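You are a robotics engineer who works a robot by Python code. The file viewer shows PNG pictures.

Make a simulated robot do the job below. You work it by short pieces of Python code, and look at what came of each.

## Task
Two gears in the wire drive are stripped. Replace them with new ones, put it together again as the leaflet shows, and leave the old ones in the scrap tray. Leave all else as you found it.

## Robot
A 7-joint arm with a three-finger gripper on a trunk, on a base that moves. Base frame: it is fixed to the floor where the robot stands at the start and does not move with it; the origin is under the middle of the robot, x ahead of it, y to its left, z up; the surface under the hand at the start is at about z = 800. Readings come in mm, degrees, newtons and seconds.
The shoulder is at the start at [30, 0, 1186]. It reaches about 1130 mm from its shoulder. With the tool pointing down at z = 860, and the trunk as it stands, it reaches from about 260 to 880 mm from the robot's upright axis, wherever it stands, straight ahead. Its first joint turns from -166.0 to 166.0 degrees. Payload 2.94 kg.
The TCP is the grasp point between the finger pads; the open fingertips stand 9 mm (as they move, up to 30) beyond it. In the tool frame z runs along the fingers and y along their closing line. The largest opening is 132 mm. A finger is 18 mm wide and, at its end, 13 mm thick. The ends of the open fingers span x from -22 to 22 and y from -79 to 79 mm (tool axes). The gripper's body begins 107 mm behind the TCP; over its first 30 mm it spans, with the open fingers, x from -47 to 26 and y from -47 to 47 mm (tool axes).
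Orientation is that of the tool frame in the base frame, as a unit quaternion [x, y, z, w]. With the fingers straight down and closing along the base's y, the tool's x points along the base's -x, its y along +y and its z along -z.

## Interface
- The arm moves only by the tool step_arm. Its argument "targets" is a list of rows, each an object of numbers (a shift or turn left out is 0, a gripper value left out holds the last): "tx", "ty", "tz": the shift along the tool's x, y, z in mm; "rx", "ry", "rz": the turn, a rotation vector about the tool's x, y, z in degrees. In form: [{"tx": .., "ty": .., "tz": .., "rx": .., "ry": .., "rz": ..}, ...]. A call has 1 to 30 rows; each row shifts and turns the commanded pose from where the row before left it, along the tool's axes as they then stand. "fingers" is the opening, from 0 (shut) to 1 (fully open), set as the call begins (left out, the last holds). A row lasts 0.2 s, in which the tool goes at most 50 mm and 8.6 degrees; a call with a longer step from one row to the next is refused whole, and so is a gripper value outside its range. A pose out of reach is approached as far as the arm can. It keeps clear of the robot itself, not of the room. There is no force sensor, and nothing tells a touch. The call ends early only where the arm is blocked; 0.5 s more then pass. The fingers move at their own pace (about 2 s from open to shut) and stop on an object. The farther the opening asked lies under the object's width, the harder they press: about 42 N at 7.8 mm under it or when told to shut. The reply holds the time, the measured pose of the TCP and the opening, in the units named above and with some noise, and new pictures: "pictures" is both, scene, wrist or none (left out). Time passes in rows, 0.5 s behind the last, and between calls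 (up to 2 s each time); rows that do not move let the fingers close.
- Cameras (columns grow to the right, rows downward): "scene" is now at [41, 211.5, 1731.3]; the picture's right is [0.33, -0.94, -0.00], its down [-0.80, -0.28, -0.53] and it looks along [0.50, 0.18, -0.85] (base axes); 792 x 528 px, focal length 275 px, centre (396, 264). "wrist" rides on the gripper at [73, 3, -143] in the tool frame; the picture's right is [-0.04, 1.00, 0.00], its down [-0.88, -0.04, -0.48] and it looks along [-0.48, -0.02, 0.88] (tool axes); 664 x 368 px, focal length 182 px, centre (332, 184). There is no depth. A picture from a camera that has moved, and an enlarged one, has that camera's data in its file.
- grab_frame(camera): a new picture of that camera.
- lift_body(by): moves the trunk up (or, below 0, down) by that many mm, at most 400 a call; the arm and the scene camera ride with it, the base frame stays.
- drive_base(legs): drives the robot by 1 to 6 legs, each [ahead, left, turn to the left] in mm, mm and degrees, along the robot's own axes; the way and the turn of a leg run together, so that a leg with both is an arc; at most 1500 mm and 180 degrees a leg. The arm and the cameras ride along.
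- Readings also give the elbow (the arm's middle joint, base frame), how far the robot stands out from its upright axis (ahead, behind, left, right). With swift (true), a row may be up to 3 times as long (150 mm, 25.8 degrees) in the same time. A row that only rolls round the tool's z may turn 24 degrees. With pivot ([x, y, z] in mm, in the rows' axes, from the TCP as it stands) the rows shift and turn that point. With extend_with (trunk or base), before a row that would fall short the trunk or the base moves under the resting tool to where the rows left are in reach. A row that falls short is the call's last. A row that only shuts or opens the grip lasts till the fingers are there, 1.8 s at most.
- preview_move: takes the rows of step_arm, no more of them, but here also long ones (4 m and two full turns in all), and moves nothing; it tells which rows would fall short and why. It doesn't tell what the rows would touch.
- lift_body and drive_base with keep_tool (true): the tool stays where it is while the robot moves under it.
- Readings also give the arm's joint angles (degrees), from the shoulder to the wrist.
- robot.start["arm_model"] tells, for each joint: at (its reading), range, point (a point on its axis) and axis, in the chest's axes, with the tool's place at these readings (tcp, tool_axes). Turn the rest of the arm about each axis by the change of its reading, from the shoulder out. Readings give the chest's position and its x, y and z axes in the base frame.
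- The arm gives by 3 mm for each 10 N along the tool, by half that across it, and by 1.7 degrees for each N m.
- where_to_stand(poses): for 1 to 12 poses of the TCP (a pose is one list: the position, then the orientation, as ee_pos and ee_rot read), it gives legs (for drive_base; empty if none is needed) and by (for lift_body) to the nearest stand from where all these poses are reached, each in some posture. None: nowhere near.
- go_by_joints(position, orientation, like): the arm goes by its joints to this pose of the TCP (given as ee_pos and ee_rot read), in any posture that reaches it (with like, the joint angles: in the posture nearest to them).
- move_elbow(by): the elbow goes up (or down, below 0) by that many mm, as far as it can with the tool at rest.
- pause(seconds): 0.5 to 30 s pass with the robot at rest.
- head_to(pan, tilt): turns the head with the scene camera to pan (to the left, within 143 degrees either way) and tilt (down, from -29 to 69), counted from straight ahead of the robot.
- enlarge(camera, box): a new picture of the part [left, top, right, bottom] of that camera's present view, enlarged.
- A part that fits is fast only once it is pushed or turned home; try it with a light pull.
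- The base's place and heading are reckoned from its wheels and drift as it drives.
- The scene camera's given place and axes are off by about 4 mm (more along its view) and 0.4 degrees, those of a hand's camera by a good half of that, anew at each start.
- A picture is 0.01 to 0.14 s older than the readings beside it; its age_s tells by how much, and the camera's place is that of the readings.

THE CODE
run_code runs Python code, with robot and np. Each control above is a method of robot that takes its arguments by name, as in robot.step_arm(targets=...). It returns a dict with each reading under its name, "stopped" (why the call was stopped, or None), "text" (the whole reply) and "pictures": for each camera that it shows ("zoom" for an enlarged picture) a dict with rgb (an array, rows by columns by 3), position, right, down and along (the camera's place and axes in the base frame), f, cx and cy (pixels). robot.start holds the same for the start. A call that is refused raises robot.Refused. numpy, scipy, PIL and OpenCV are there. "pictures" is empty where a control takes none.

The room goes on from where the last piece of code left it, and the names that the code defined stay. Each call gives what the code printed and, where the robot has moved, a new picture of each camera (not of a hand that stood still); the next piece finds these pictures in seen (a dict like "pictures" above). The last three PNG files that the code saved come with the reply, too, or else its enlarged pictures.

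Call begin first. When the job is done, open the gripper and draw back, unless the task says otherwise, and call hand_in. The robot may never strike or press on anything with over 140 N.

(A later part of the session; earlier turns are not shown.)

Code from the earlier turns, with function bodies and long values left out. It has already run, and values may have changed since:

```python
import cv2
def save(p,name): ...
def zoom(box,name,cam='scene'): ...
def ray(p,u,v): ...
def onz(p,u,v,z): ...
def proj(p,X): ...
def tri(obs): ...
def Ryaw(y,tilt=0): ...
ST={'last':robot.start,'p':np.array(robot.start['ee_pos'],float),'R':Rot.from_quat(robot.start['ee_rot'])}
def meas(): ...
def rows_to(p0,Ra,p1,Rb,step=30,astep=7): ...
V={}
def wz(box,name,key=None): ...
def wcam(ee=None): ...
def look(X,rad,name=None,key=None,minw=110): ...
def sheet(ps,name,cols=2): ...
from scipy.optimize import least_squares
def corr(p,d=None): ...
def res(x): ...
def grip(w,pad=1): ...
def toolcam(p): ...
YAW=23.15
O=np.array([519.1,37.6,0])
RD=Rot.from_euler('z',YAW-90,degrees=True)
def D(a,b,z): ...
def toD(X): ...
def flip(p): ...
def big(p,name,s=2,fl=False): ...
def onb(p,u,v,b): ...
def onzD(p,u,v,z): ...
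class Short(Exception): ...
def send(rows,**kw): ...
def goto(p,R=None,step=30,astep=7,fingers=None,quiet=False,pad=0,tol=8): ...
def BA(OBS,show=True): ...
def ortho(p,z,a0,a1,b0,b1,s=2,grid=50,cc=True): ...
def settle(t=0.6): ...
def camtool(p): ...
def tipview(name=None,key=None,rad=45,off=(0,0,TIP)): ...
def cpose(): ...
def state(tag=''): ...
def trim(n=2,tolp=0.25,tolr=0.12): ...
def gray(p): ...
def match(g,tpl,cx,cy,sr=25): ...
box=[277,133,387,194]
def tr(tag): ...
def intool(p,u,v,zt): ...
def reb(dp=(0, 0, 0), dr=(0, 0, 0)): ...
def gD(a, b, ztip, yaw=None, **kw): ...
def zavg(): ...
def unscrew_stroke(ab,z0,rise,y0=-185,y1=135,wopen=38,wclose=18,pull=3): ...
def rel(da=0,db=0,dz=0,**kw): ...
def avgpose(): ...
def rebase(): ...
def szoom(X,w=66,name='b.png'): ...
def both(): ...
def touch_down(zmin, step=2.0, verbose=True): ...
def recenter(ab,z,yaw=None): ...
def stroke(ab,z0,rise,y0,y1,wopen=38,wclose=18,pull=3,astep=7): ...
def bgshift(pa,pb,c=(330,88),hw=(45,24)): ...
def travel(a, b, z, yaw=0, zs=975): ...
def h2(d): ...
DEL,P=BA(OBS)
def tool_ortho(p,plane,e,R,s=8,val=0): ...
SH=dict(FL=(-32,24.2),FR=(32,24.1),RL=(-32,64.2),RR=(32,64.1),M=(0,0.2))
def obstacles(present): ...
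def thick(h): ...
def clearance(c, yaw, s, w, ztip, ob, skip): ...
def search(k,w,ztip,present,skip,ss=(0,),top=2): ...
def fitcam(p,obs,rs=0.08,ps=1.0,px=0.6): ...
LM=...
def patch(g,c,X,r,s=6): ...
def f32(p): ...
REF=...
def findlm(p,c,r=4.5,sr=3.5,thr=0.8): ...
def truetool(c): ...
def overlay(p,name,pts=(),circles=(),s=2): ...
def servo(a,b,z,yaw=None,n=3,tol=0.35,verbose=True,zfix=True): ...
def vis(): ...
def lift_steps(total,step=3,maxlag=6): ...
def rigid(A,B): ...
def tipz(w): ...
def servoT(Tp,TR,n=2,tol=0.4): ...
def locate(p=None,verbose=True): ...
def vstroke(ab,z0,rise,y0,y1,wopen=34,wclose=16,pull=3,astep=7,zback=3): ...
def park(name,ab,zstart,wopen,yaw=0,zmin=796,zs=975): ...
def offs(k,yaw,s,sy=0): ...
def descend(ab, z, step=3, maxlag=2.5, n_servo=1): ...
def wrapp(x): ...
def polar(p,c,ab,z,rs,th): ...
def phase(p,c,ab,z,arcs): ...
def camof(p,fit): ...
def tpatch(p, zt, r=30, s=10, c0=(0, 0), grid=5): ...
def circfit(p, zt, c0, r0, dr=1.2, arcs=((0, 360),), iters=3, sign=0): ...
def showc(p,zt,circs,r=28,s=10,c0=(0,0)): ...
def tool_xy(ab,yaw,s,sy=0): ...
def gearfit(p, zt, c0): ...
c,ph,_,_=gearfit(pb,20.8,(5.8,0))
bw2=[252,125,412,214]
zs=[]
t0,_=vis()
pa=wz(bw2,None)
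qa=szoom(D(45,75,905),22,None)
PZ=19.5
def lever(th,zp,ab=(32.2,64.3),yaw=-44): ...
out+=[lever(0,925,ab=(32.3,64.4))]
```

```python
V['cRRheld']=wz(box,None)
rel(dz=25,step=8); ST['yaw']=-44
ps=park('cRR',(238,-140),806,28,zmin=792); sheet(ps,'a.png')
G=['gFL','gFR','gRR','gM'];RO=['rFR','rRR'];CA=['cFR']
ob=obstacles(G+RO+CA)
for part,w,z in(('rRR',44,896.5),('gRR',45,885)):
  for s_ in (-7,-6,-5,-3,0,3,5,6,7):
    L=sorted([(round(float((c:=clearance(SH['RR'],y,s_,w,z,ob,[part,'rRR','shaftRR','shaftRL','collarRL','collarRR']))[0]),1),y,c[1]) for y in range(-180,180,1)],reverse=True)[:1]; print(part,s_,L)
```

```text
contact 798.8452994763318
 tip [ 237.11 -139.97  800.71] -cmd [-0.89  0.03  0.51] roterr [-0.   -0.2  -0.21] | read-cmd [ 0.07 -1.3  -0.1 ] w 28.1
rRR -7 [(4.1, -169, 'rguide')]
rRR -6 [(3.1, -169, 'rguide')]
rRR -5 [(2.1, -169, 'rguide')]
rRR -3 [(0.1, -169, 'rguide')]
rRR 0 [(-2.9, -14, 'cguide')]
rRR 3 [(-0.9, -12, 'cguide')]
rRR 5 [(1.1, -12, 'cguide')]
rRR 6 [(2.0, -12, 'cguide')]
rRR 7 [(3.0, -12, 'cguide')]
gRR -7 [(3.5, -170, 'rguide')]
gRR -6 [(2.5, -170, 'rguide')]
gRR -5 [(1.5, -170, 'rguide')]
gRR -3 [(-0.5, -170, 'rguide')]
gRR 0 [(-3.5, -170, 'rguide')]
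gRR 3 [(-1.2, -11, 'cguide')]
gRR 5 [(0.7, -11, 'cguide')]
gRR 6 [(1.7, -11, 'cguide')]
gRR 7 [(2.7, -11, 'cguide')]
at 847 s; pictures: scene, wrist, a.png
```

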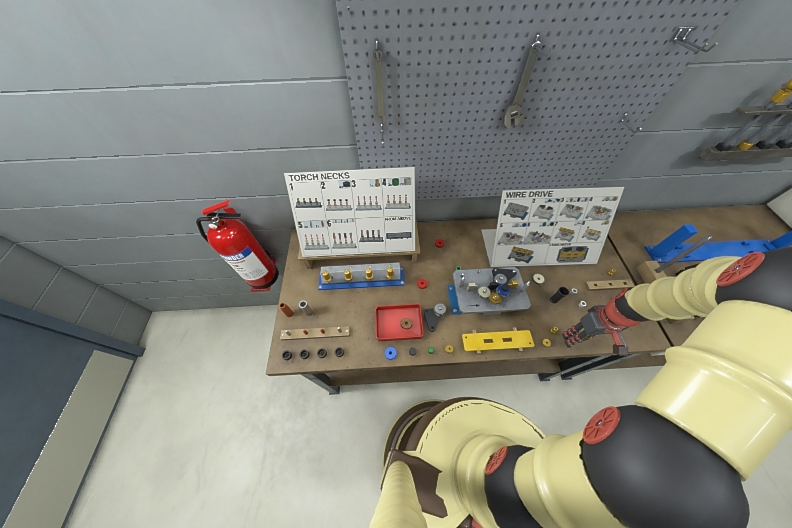

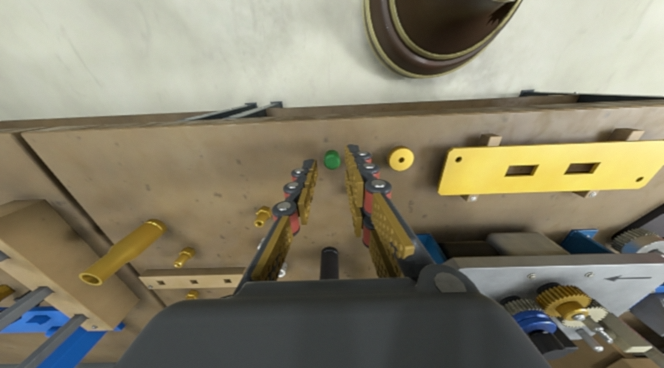

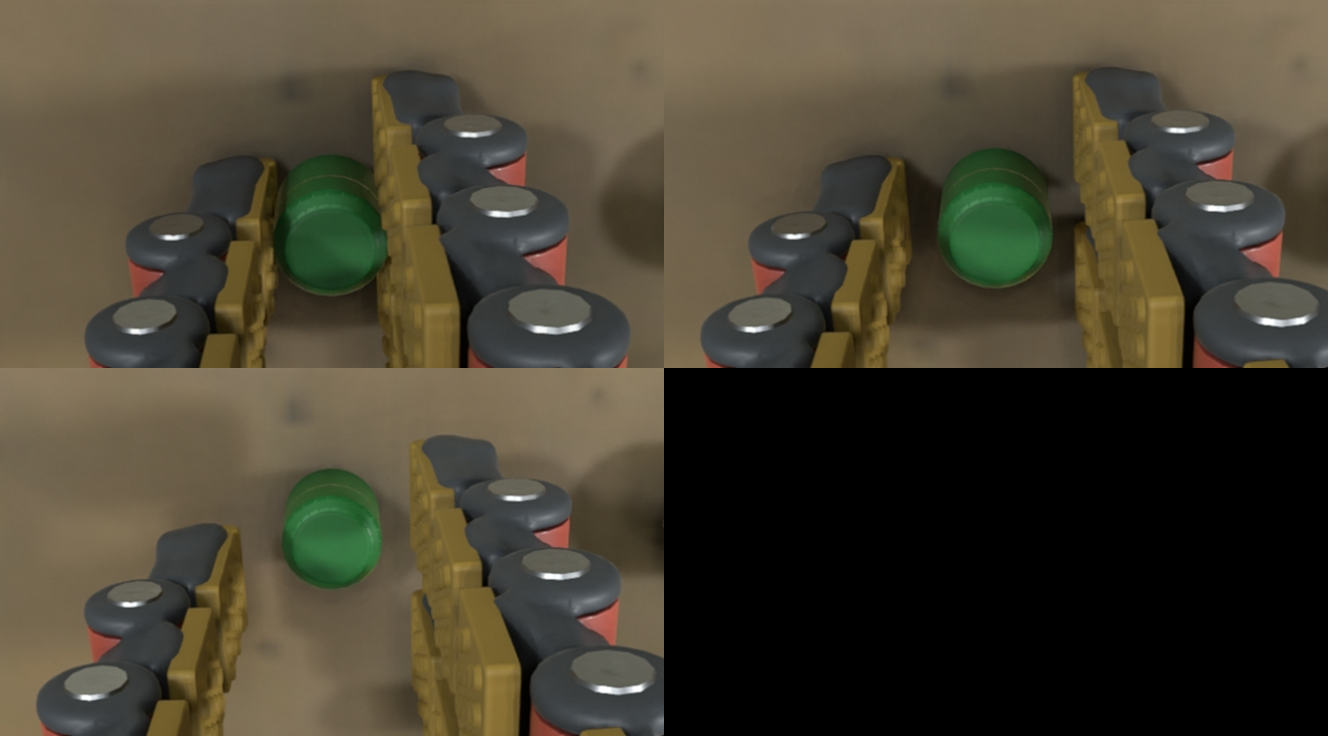

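```python
YR=-169
def dcirc(p,c,z,ab,r0,dr=1.5,arcs=((0,360),),sign=0,iters=3):
    # circle fit in the drive frame on the plane z
    cc=np.array(ab,float); g=f32(p); r=r0; th=np.radians(np.concatenate([np.arange(a,b,3) for a,b in arcs]))
    for it in range(iters):
        rs=r+np.arange(-dr,dr+1e-6,0.05); rr,tt=np.meshgrid(rs,th)
        X=O+RD.apply(np.stack([cc[0]+(rr*np.cos(tt)).ravel(),cc[1]+(rr*np.sin(tt)).ravel(),np.full(rr.size,z)],1))
        uv=proj(c,X).astype('float32').reshape(*rr.shape,2); v=cv2.GaussianBlur(cv2.remap(g,uv[...,0],uv[...,1],cv2.INTER_LINEAR),(9,1),2)
        d=np.gradient(v,axis=1); m=np.linalg.norm(d,axis=2) if sign==0 else sign*d.sum(2)
        re=rs[m.argmax(1)]; pts=np.stack([cc[0]+re*np.cos(th),cc[1]+re*np.sin(th)],1)
        s=least_squares(lambda x:np.linalg.norm(pts-x[:2],axis=1)-x[2],[*cc,r],loss='cauchy',f_scale=0.12); cc,r=s.x[:2],s.x[2]; dr=max(dr*0.6,0.5)
    return cc,round(float(r),2),round(float(np.median(abs(s.fun))),2)
def close_look(X,rad,key=None):
    p,e,R=locate(); pz=look(X,rad,None,key); pz['fit']=camof(pz,p['fit']); return pz
travel(32,64,940,0); grip(46); settle()
pz0=close_look(D(32,64,908),30,'rRR0')
ab=tool_xy(SH['RR'],YR,-6.5)
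gD(*ab,940,YR,quiet=True,astep=8); rebase(); gD(*ab,925,quiet=True,step=8); settle(); servo(*ab,925,n=2)
pz=close_look(D(32,64,908),30,'rRR1')
sheet([overlay(q_,None,circles=[(32,64.1,906,19),(32,64.1,914.5,3)]) for q_ in (pz0,pz)],'a.png',1)
```

```text
locate 14 / 16 rms 0.8 tip [ 30.65  66.2  939.89] -cmd [-1.35  2.2  -0.11] rot [-0.06  0.09 -0.19]
servo 5 err [0.38 0.8  0.23] rot [ 0.2   0.22 -0.14]
servo 5 err [ 0.79  0.01 -0.49] rot [ 0.25  0.26 -0.13]
servo 5 err [-0.34 -0.21 -1.  ] rot [ 0.1   0.22 -0.11]
locate 5 / 7 rms 0.8 tip [ 30.39  70.3  924.08] -cmd [-0.37 -0.18 -0.92] rot [ 0.1   0.21 -0.11]
at 864 s; pictures: scene, wrist, a.png
```

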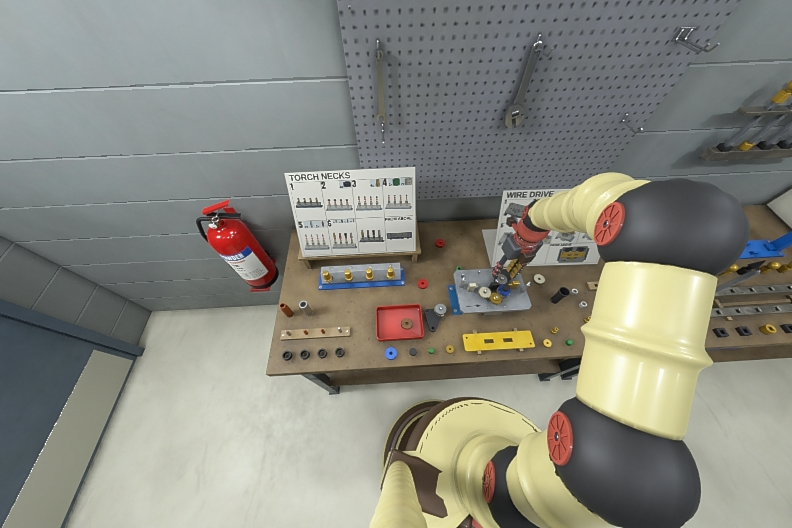

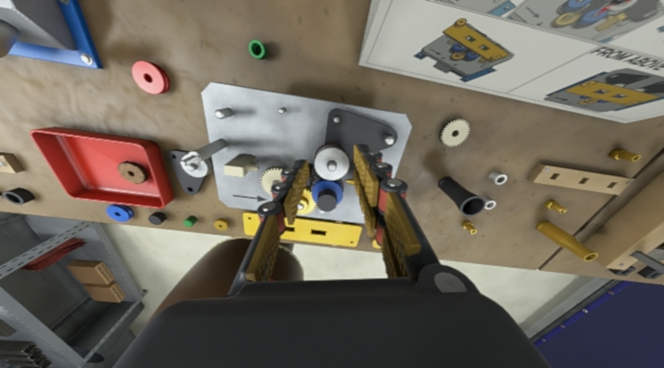

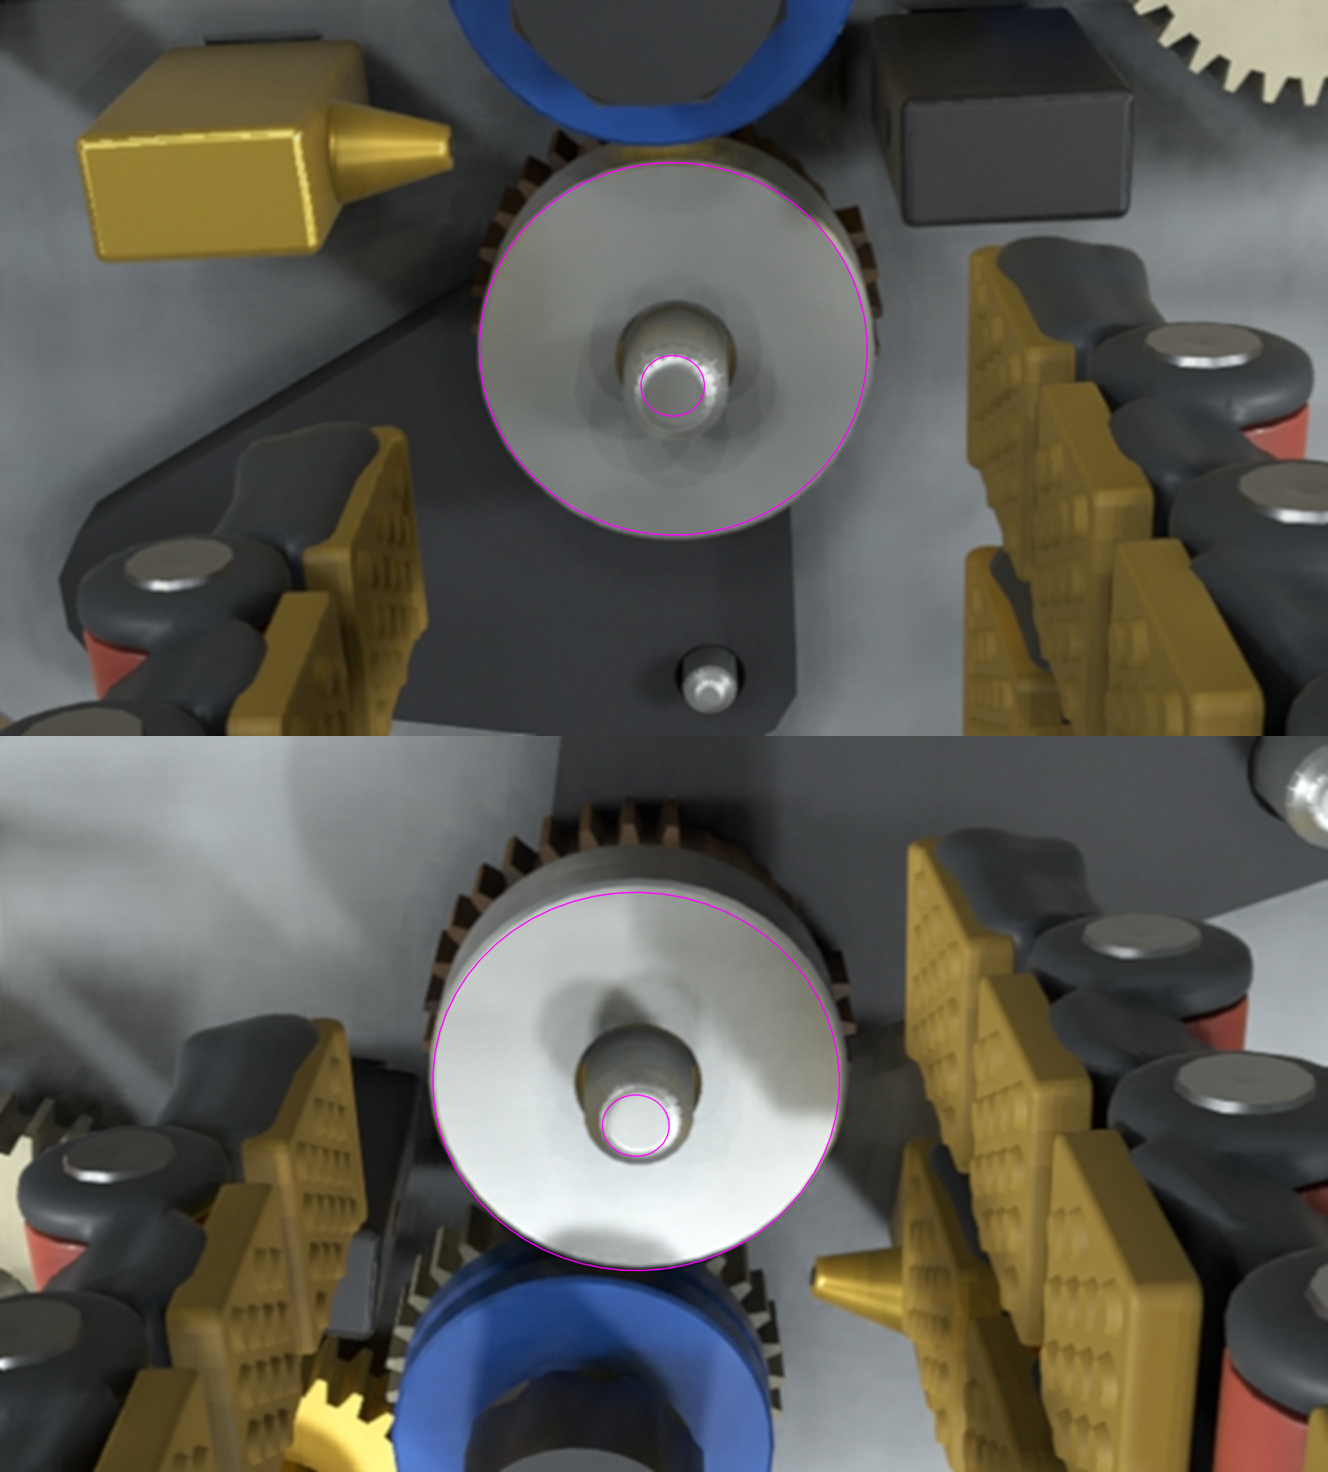

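```python
pw,e,R=locate(); 
def fo(k,z,*a,**kw):
    p=V[k]; return ortho(dict(camof(p,p['fit']),rgb=p['rgb']),z,*a,cc=False,**kw)
V['now']=pw
sheet([fo(k,875.3,-135,135,-50,140,s=3,grid=10) for k in('t2','c4','t1','c2','v1','now')],'a.png')
```

```text
locate 5 / 7 rms 0.81 tip [ 30.38  70.31 924.1 ] -cmd [-0.38 -0.17 -0.9 ] rot [ 0.1   0.21 -0.11]
at 864 s; pictures: a.png
```

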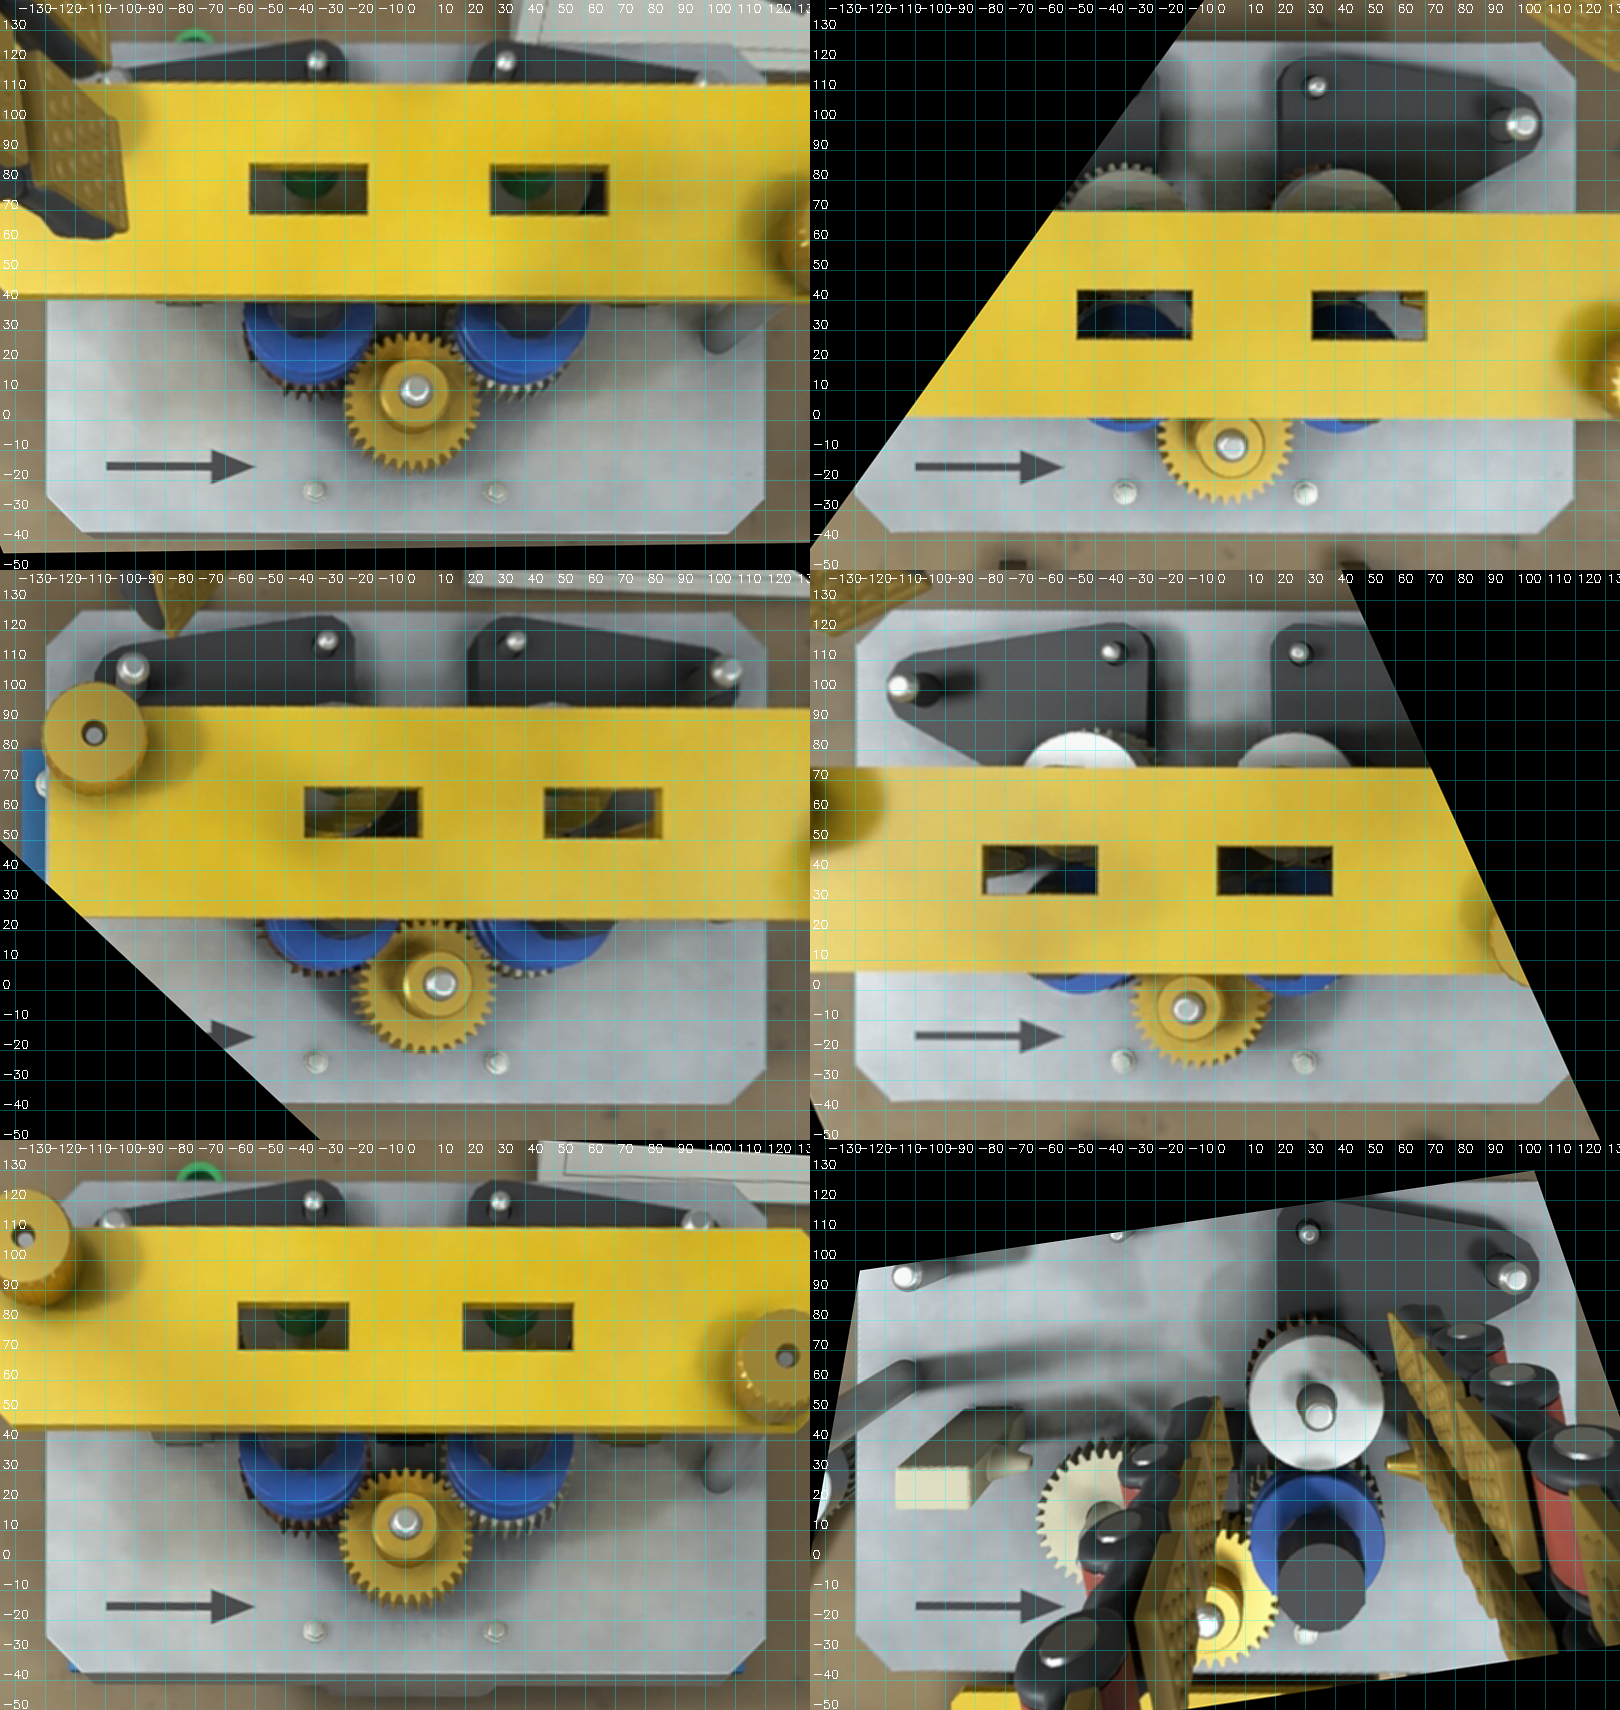

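```python
for n,(a,b,ks) in dict(pFL1=(-120,-25.5,['t2','c2']),pFL2=(-108,-37.5,['t2','c4','c2']),pFR1=(120,-25.5,['t2','c4','t1']),pFR2=(108,-37.5,['t2','c4','t1']),pRL1=(-120,114.3,['t1']),pRL2=(-108,126.3,['t1','c2']),pRR1=(120,114.3,['c4','t1']),pRR2=(108,126.3,['c4'])).items():
    P[n]=D(a,b,875.3); REF[n]=ks
    if n not in LM: LM.append(n)
p,e,R=locate(); print(list(p['lm']))
SH['RR']=(31.9,64.4); ab=tool_xy(SH['RR'],YR,-6.5)
grip(44); servo(*ab,920,n=2)
ok=descend(ab,896.0,step=4,maxlag=2); pa=wz(box,None); q=szoom(D(32,60,915),30,'b.png')
print(circfit(pa,20.5,(-6.5,0),19.4,2))
save(pa,'a.png')
```

```text
locate 10 / 12 rms 0.76 tip [ 30.33  70.18 924.07] -cmd [-0.43 -0.3  -0.93] rot [ 0.12  0.26 -0.1 ]
['Ri', 'Ro', 'e4', 'pRL1', 'pRR1', 'pRR2', 'atail', 'sA', 'pFL1', 'pFL2']
servo 9 err [-0.02 -0.82  3.9 ] rot [-0.18  0.19 -0.15]
servo 10 err [-0.02 -0.28  0.85] rot [-0.13  0.13 -0.14]
servo 8 err [-0.4   0.13  0.28] rot [-0.11  0.18 -0.13]
  down 916.0 err [-0.9  0.7  0.6] 8
  down 912.0 err [0.8 0.5 0.4] 8
  down 908.0 err [-0.4 -0.3  0.4] 6
  down 904.0 err [-0.7 -0.2  0.9] 8
  down 900.0 err [ 0.4  0.3 -0. ] 7
  down 896.0 err [-0.2 -0.3  0.3] 7
(array([-6. ,  0.5]), np.float64(19.048904781787385), 0.024660848820509784)
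at 872 s; pictures: scene, wrist, b.png, a.png
```

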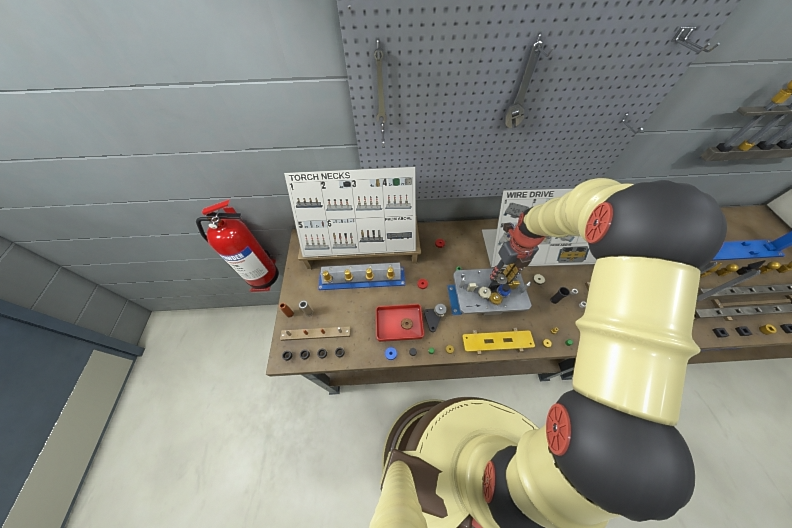

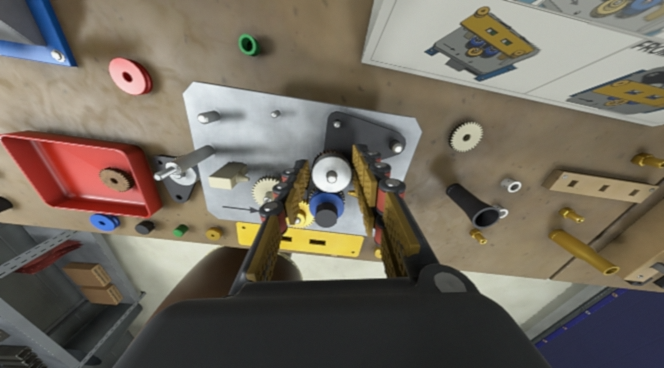

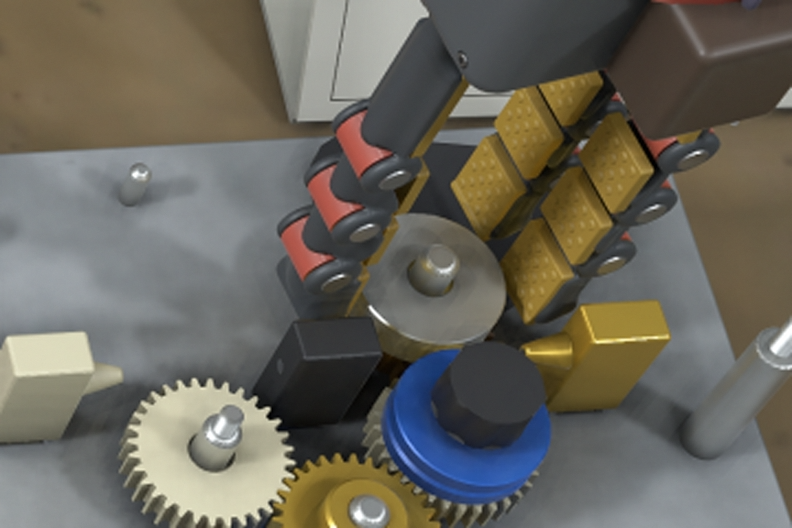

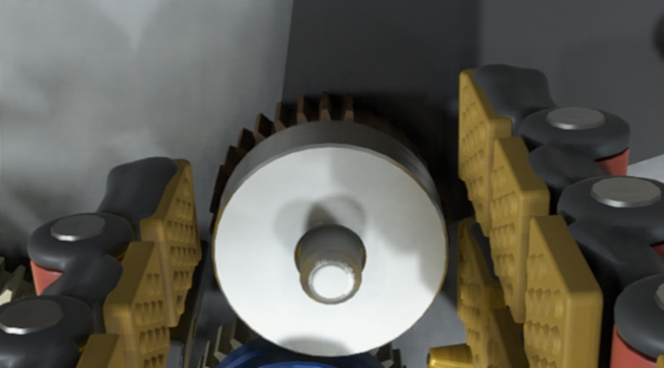

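```python
print(grip(32)); settle(); t0,_=vis(); print(t0); bw3=[262,95,422,184+10]
pa=wz(bw3,None); V['rRRheld0']=wz(box,None); print(circfit(V['rRRheld0'],20.5,(-6,0),19.2,2))
ok=lift_steps(6,step=3,maxlag=4); pb=wz(bw3,None)
sheet([pa,pb],'a.png'); q=szoom(D(32,60,915),30,'b.png')
```

```text
37.3
[ 30.5  71.  896.3]
(array([-6.4,  0.2]), np.float64(19.091645800356858), 0.02187331509618673)
up 3 [ 30.1  71.2 898. ] lag 1.0 8
up 6 [ 30.   70.9 901.5] lag 0.4 8
at 875 s; pictures: scene, wrist, a.png, b.png
```

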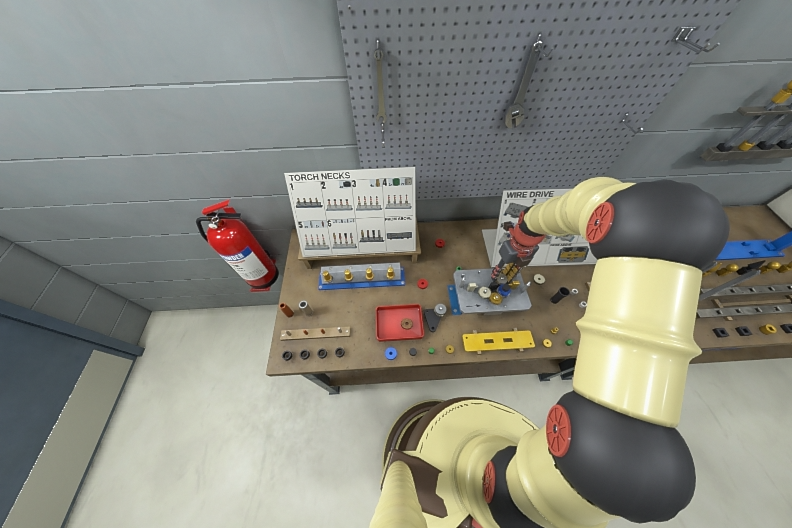

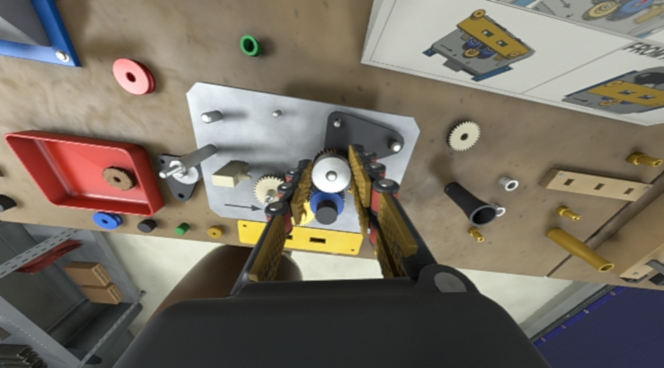

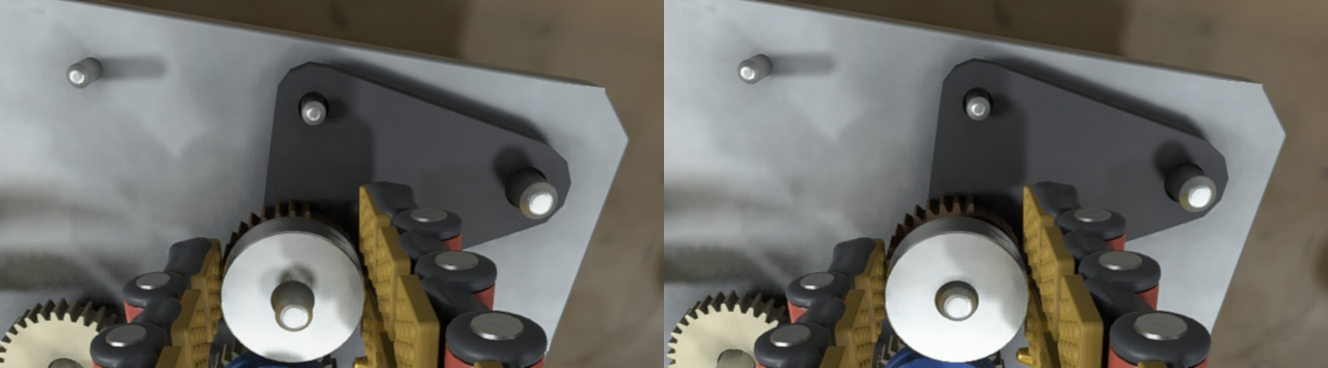

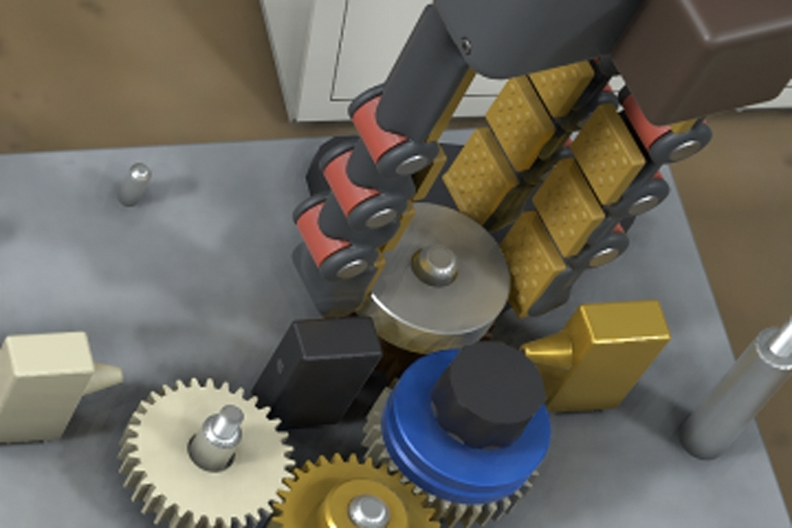

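```python
ok=lift_steps(6,step=3,maxlag=4); pa=wz(bw3,None)
ok=lift_steps(6,step=3,maxlag=4); pb=wz(bw3,None)
ok=lift_steps(6,step=3,maxlag=4); pc=wz(bw3,None)
rel(dz=12,step=6); pd=wz(bw3,None)
sheet([pa,pb,pc,pd],'a.png'); q=szoom(D(32,60,915),30,'b.png')
```

```text
up 3 [ 30.   70.7 904.4] lag 0.4 6
up 6 [ 30.6  69.8 908.1] lag -0.3 8
up 3 [ 30.4  70.3 911.3] lag -0.2 9
up 6 [ 30.3  70.4 914. ] lag 0.1 8
up 3 [ 31.3  69.8 917.6] lag -0.6 8
up 6 [ 30.4  69.3 920.7] lag -0.7 9
at 880 s; pictures: scene, wrist, a.png, b.png
```

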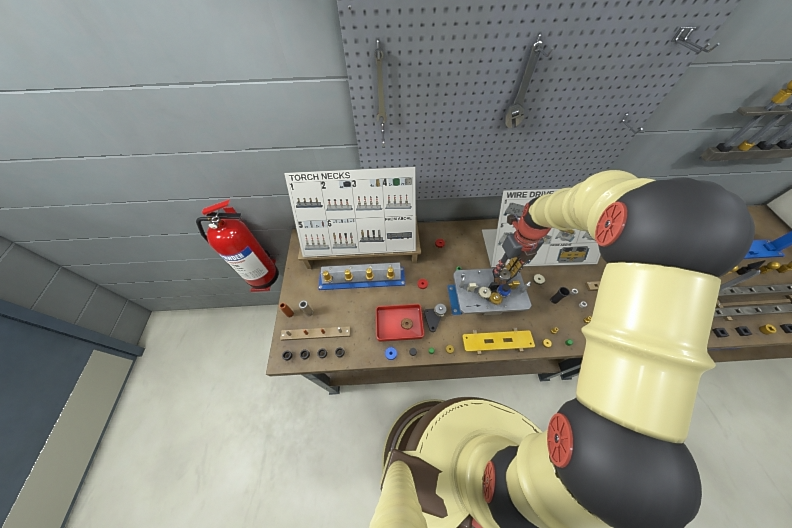

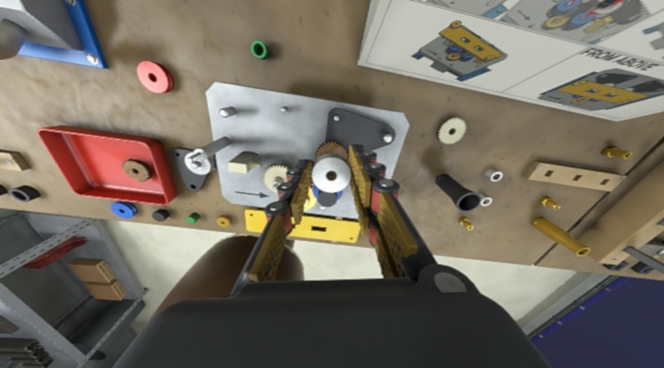

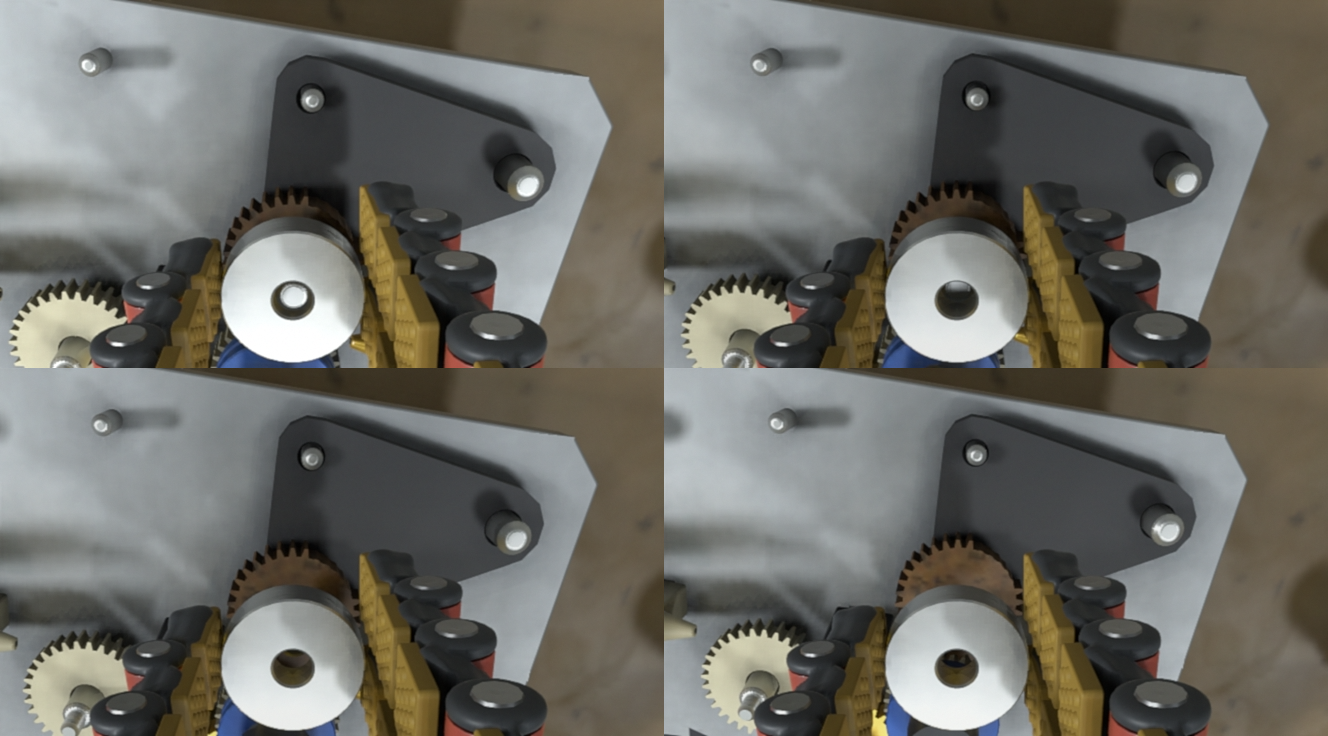

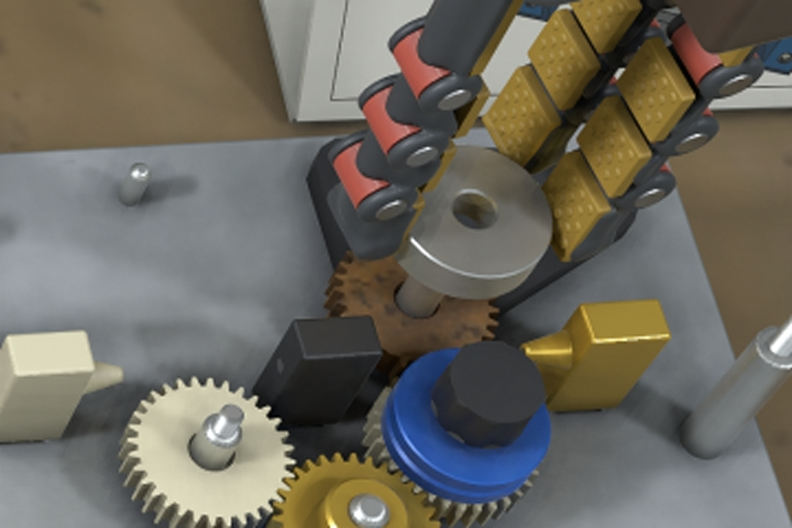

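```python
ps=park('rRR',(315,-143),810,47)
travel(*ab,945,YR); grip(45); servo(*ab,945,n=1); gD(*ab,920,quiet=True,step=8); servo(*ab,920,n=2)
pz=close_look(D(32,64,900),30,'gRR0'); overlay(pz,'b.png',circles=[(*SH['RR'],894,21.25),(*SH['RR'],894,6),(*SH['RR'],914.5,3)]); sheet(ps,'a.png')
print('old RR',phase(pz,pz['fit'],SH['RR'],894,[(90,180),(-45,22)]))
```

```text
contact 801.6468987529083
 tip [ 314.44 -144.09  801.92] -cmd [-0.56 -1.09  1.72] roterr [ 0.01 -0.07  0.2 ] | read-cmd [-0.62 -0.91  1.6 ] w 46.6
servo 9 err [-0.71  0.21  0.16] rot [-0.05 -0.22  0.06]
servo 11 err [-0.27  1.1   0.12] rot [-0.05 -0.26  0.08]
servo 8 err [-0.46  0.83 -0.32] rot [-0.05 -0.32  0.17]
servo 7 err [ 0.56 -0.52 -0.08] rot [-0.2  -0.3   0.07]
servo 10 err [-0.02  0.73  0.65] rot [-0.02 -0.29  0.11]
locate 10 / 11 rms 0.87 tip [ 30.64  71.51 920.66] -cmd [-0.02  0.73  0.66] rot [-0.02 -0.29  0.11]
old RR [(-1.76, 12.8), (-1.48, 13.5)]
at 913 s; pictures: scene, wrist, b.png, a.png
```

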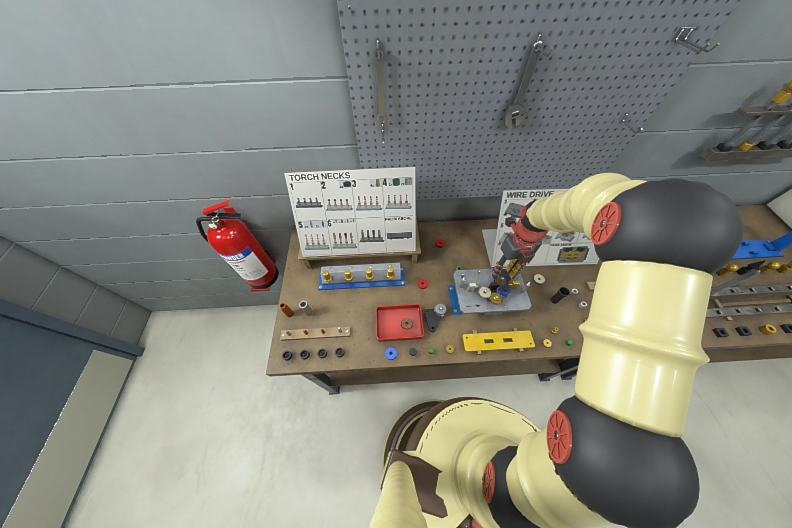

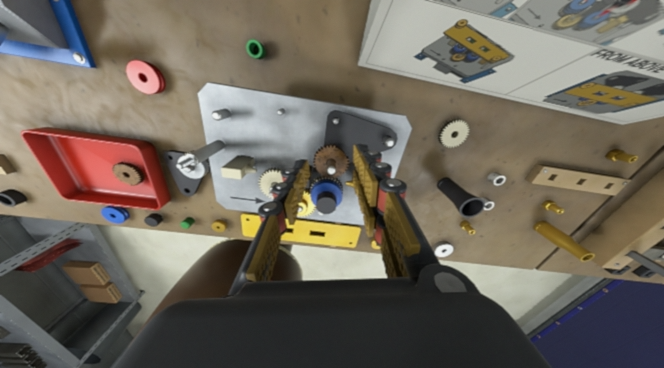

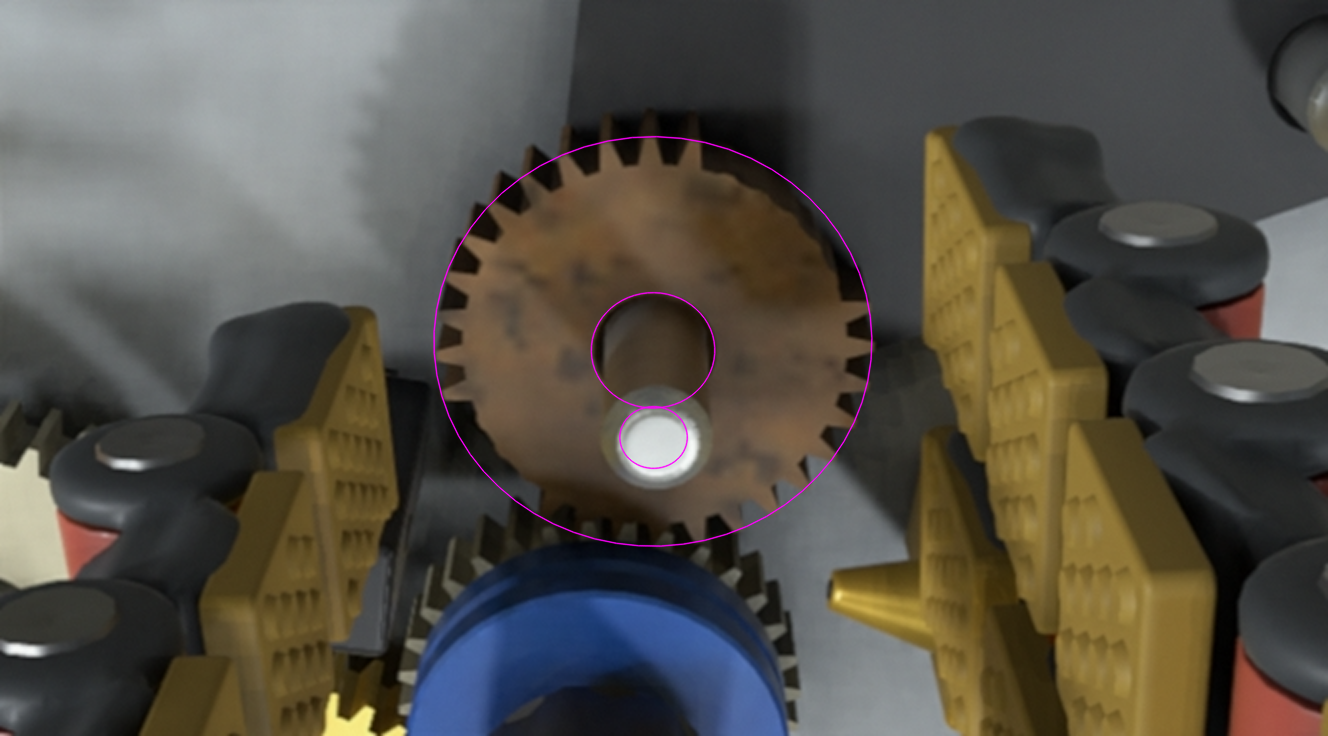

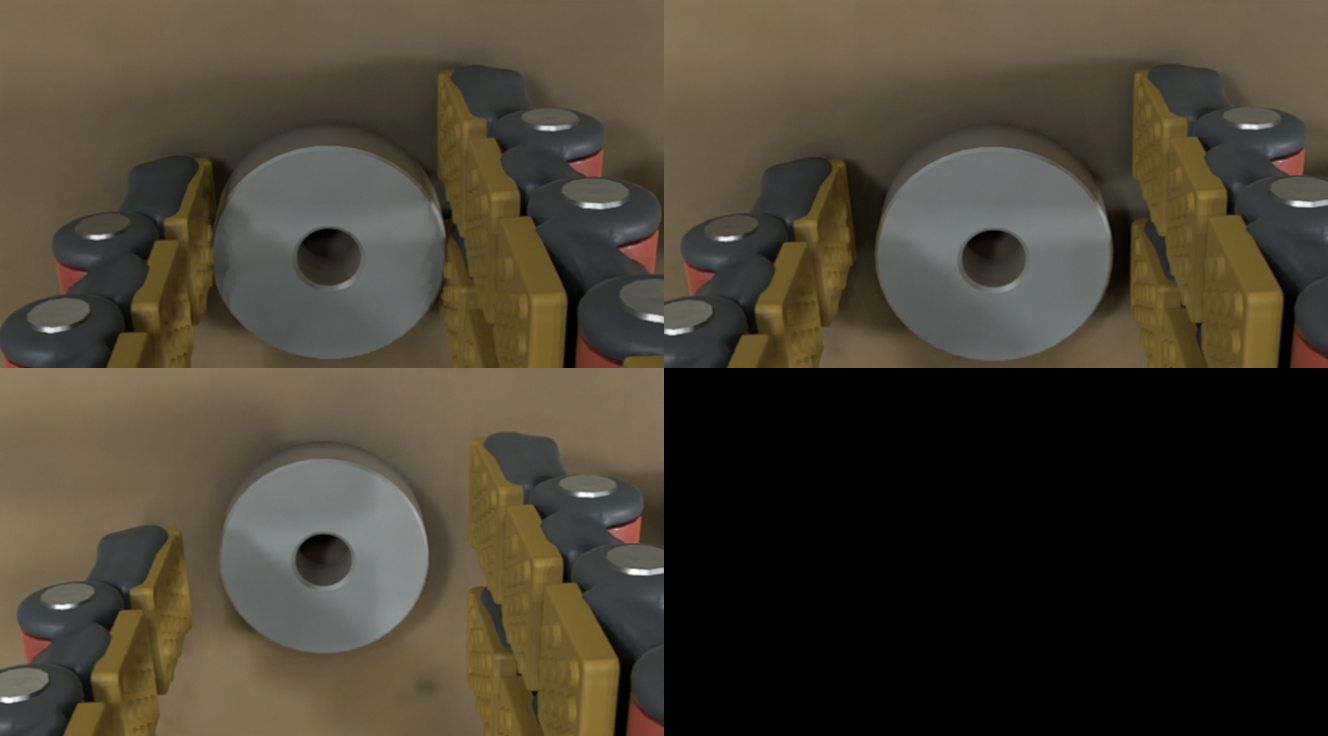

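```python
SH['RR']=(32.1,64.4); YG=-170; ab=tool_xy(SH['RR'],YG,-6.5)
gD(*ab,918,YG,quiet=True)
ok=descend(ab,885.3,step=4,maxlag=2); assert ok
pa=wz(bw3,None); print(grip(32)); settle(); t0,_=vis(); print(t0); pb=wz(bw3,None); V['gRRheld0']=wz(box,None)
ok=lift_steps(6,step=3,maxlag=4); pc=wz(bw3,None)
if ok: ok=lift_steps(6,step=3,maxlag=4)
pd=wz(bw3,None)
sheet([pa,pb,pc,pd],'a.png'); q=szoom(D(32,60,905),30,'b.png')
```

```text
down 914.0 err [0.7 1.3 0.4] 8
  down 910.0 err [-0.1 -0.4  0.5] 8
  down 906.0 err [0.3 0.2 1. ] 8
  down 902.0 err [-0.1  0.1  0.9] 8
  down 898.0 err [1.1 0.3 1.4] 7
  down 894.0 err [-0.2 -0.5  1.3] 8
  down 890.0 err [0.1 0.  0.8] 7
  down 886.0 err [-1.  -0.1  0.1] 8
  down 885.3 err [ 0.  -0.1  0.5] 8
37.9
[ 31.2  71.1 886. ]
up 3 [ 31.4  71.2 887.5] lag 1.5 7
up 6 [ 31.   71.2 890.8] lag 1.1 8
up 3 [ 31.3  71.3 894.2] lag -0.4 8
up 6 [ 31.   71.2 896.4] lag 0.4 8
at 925 s; pictures: scene, wrist, a.png, b.png
```

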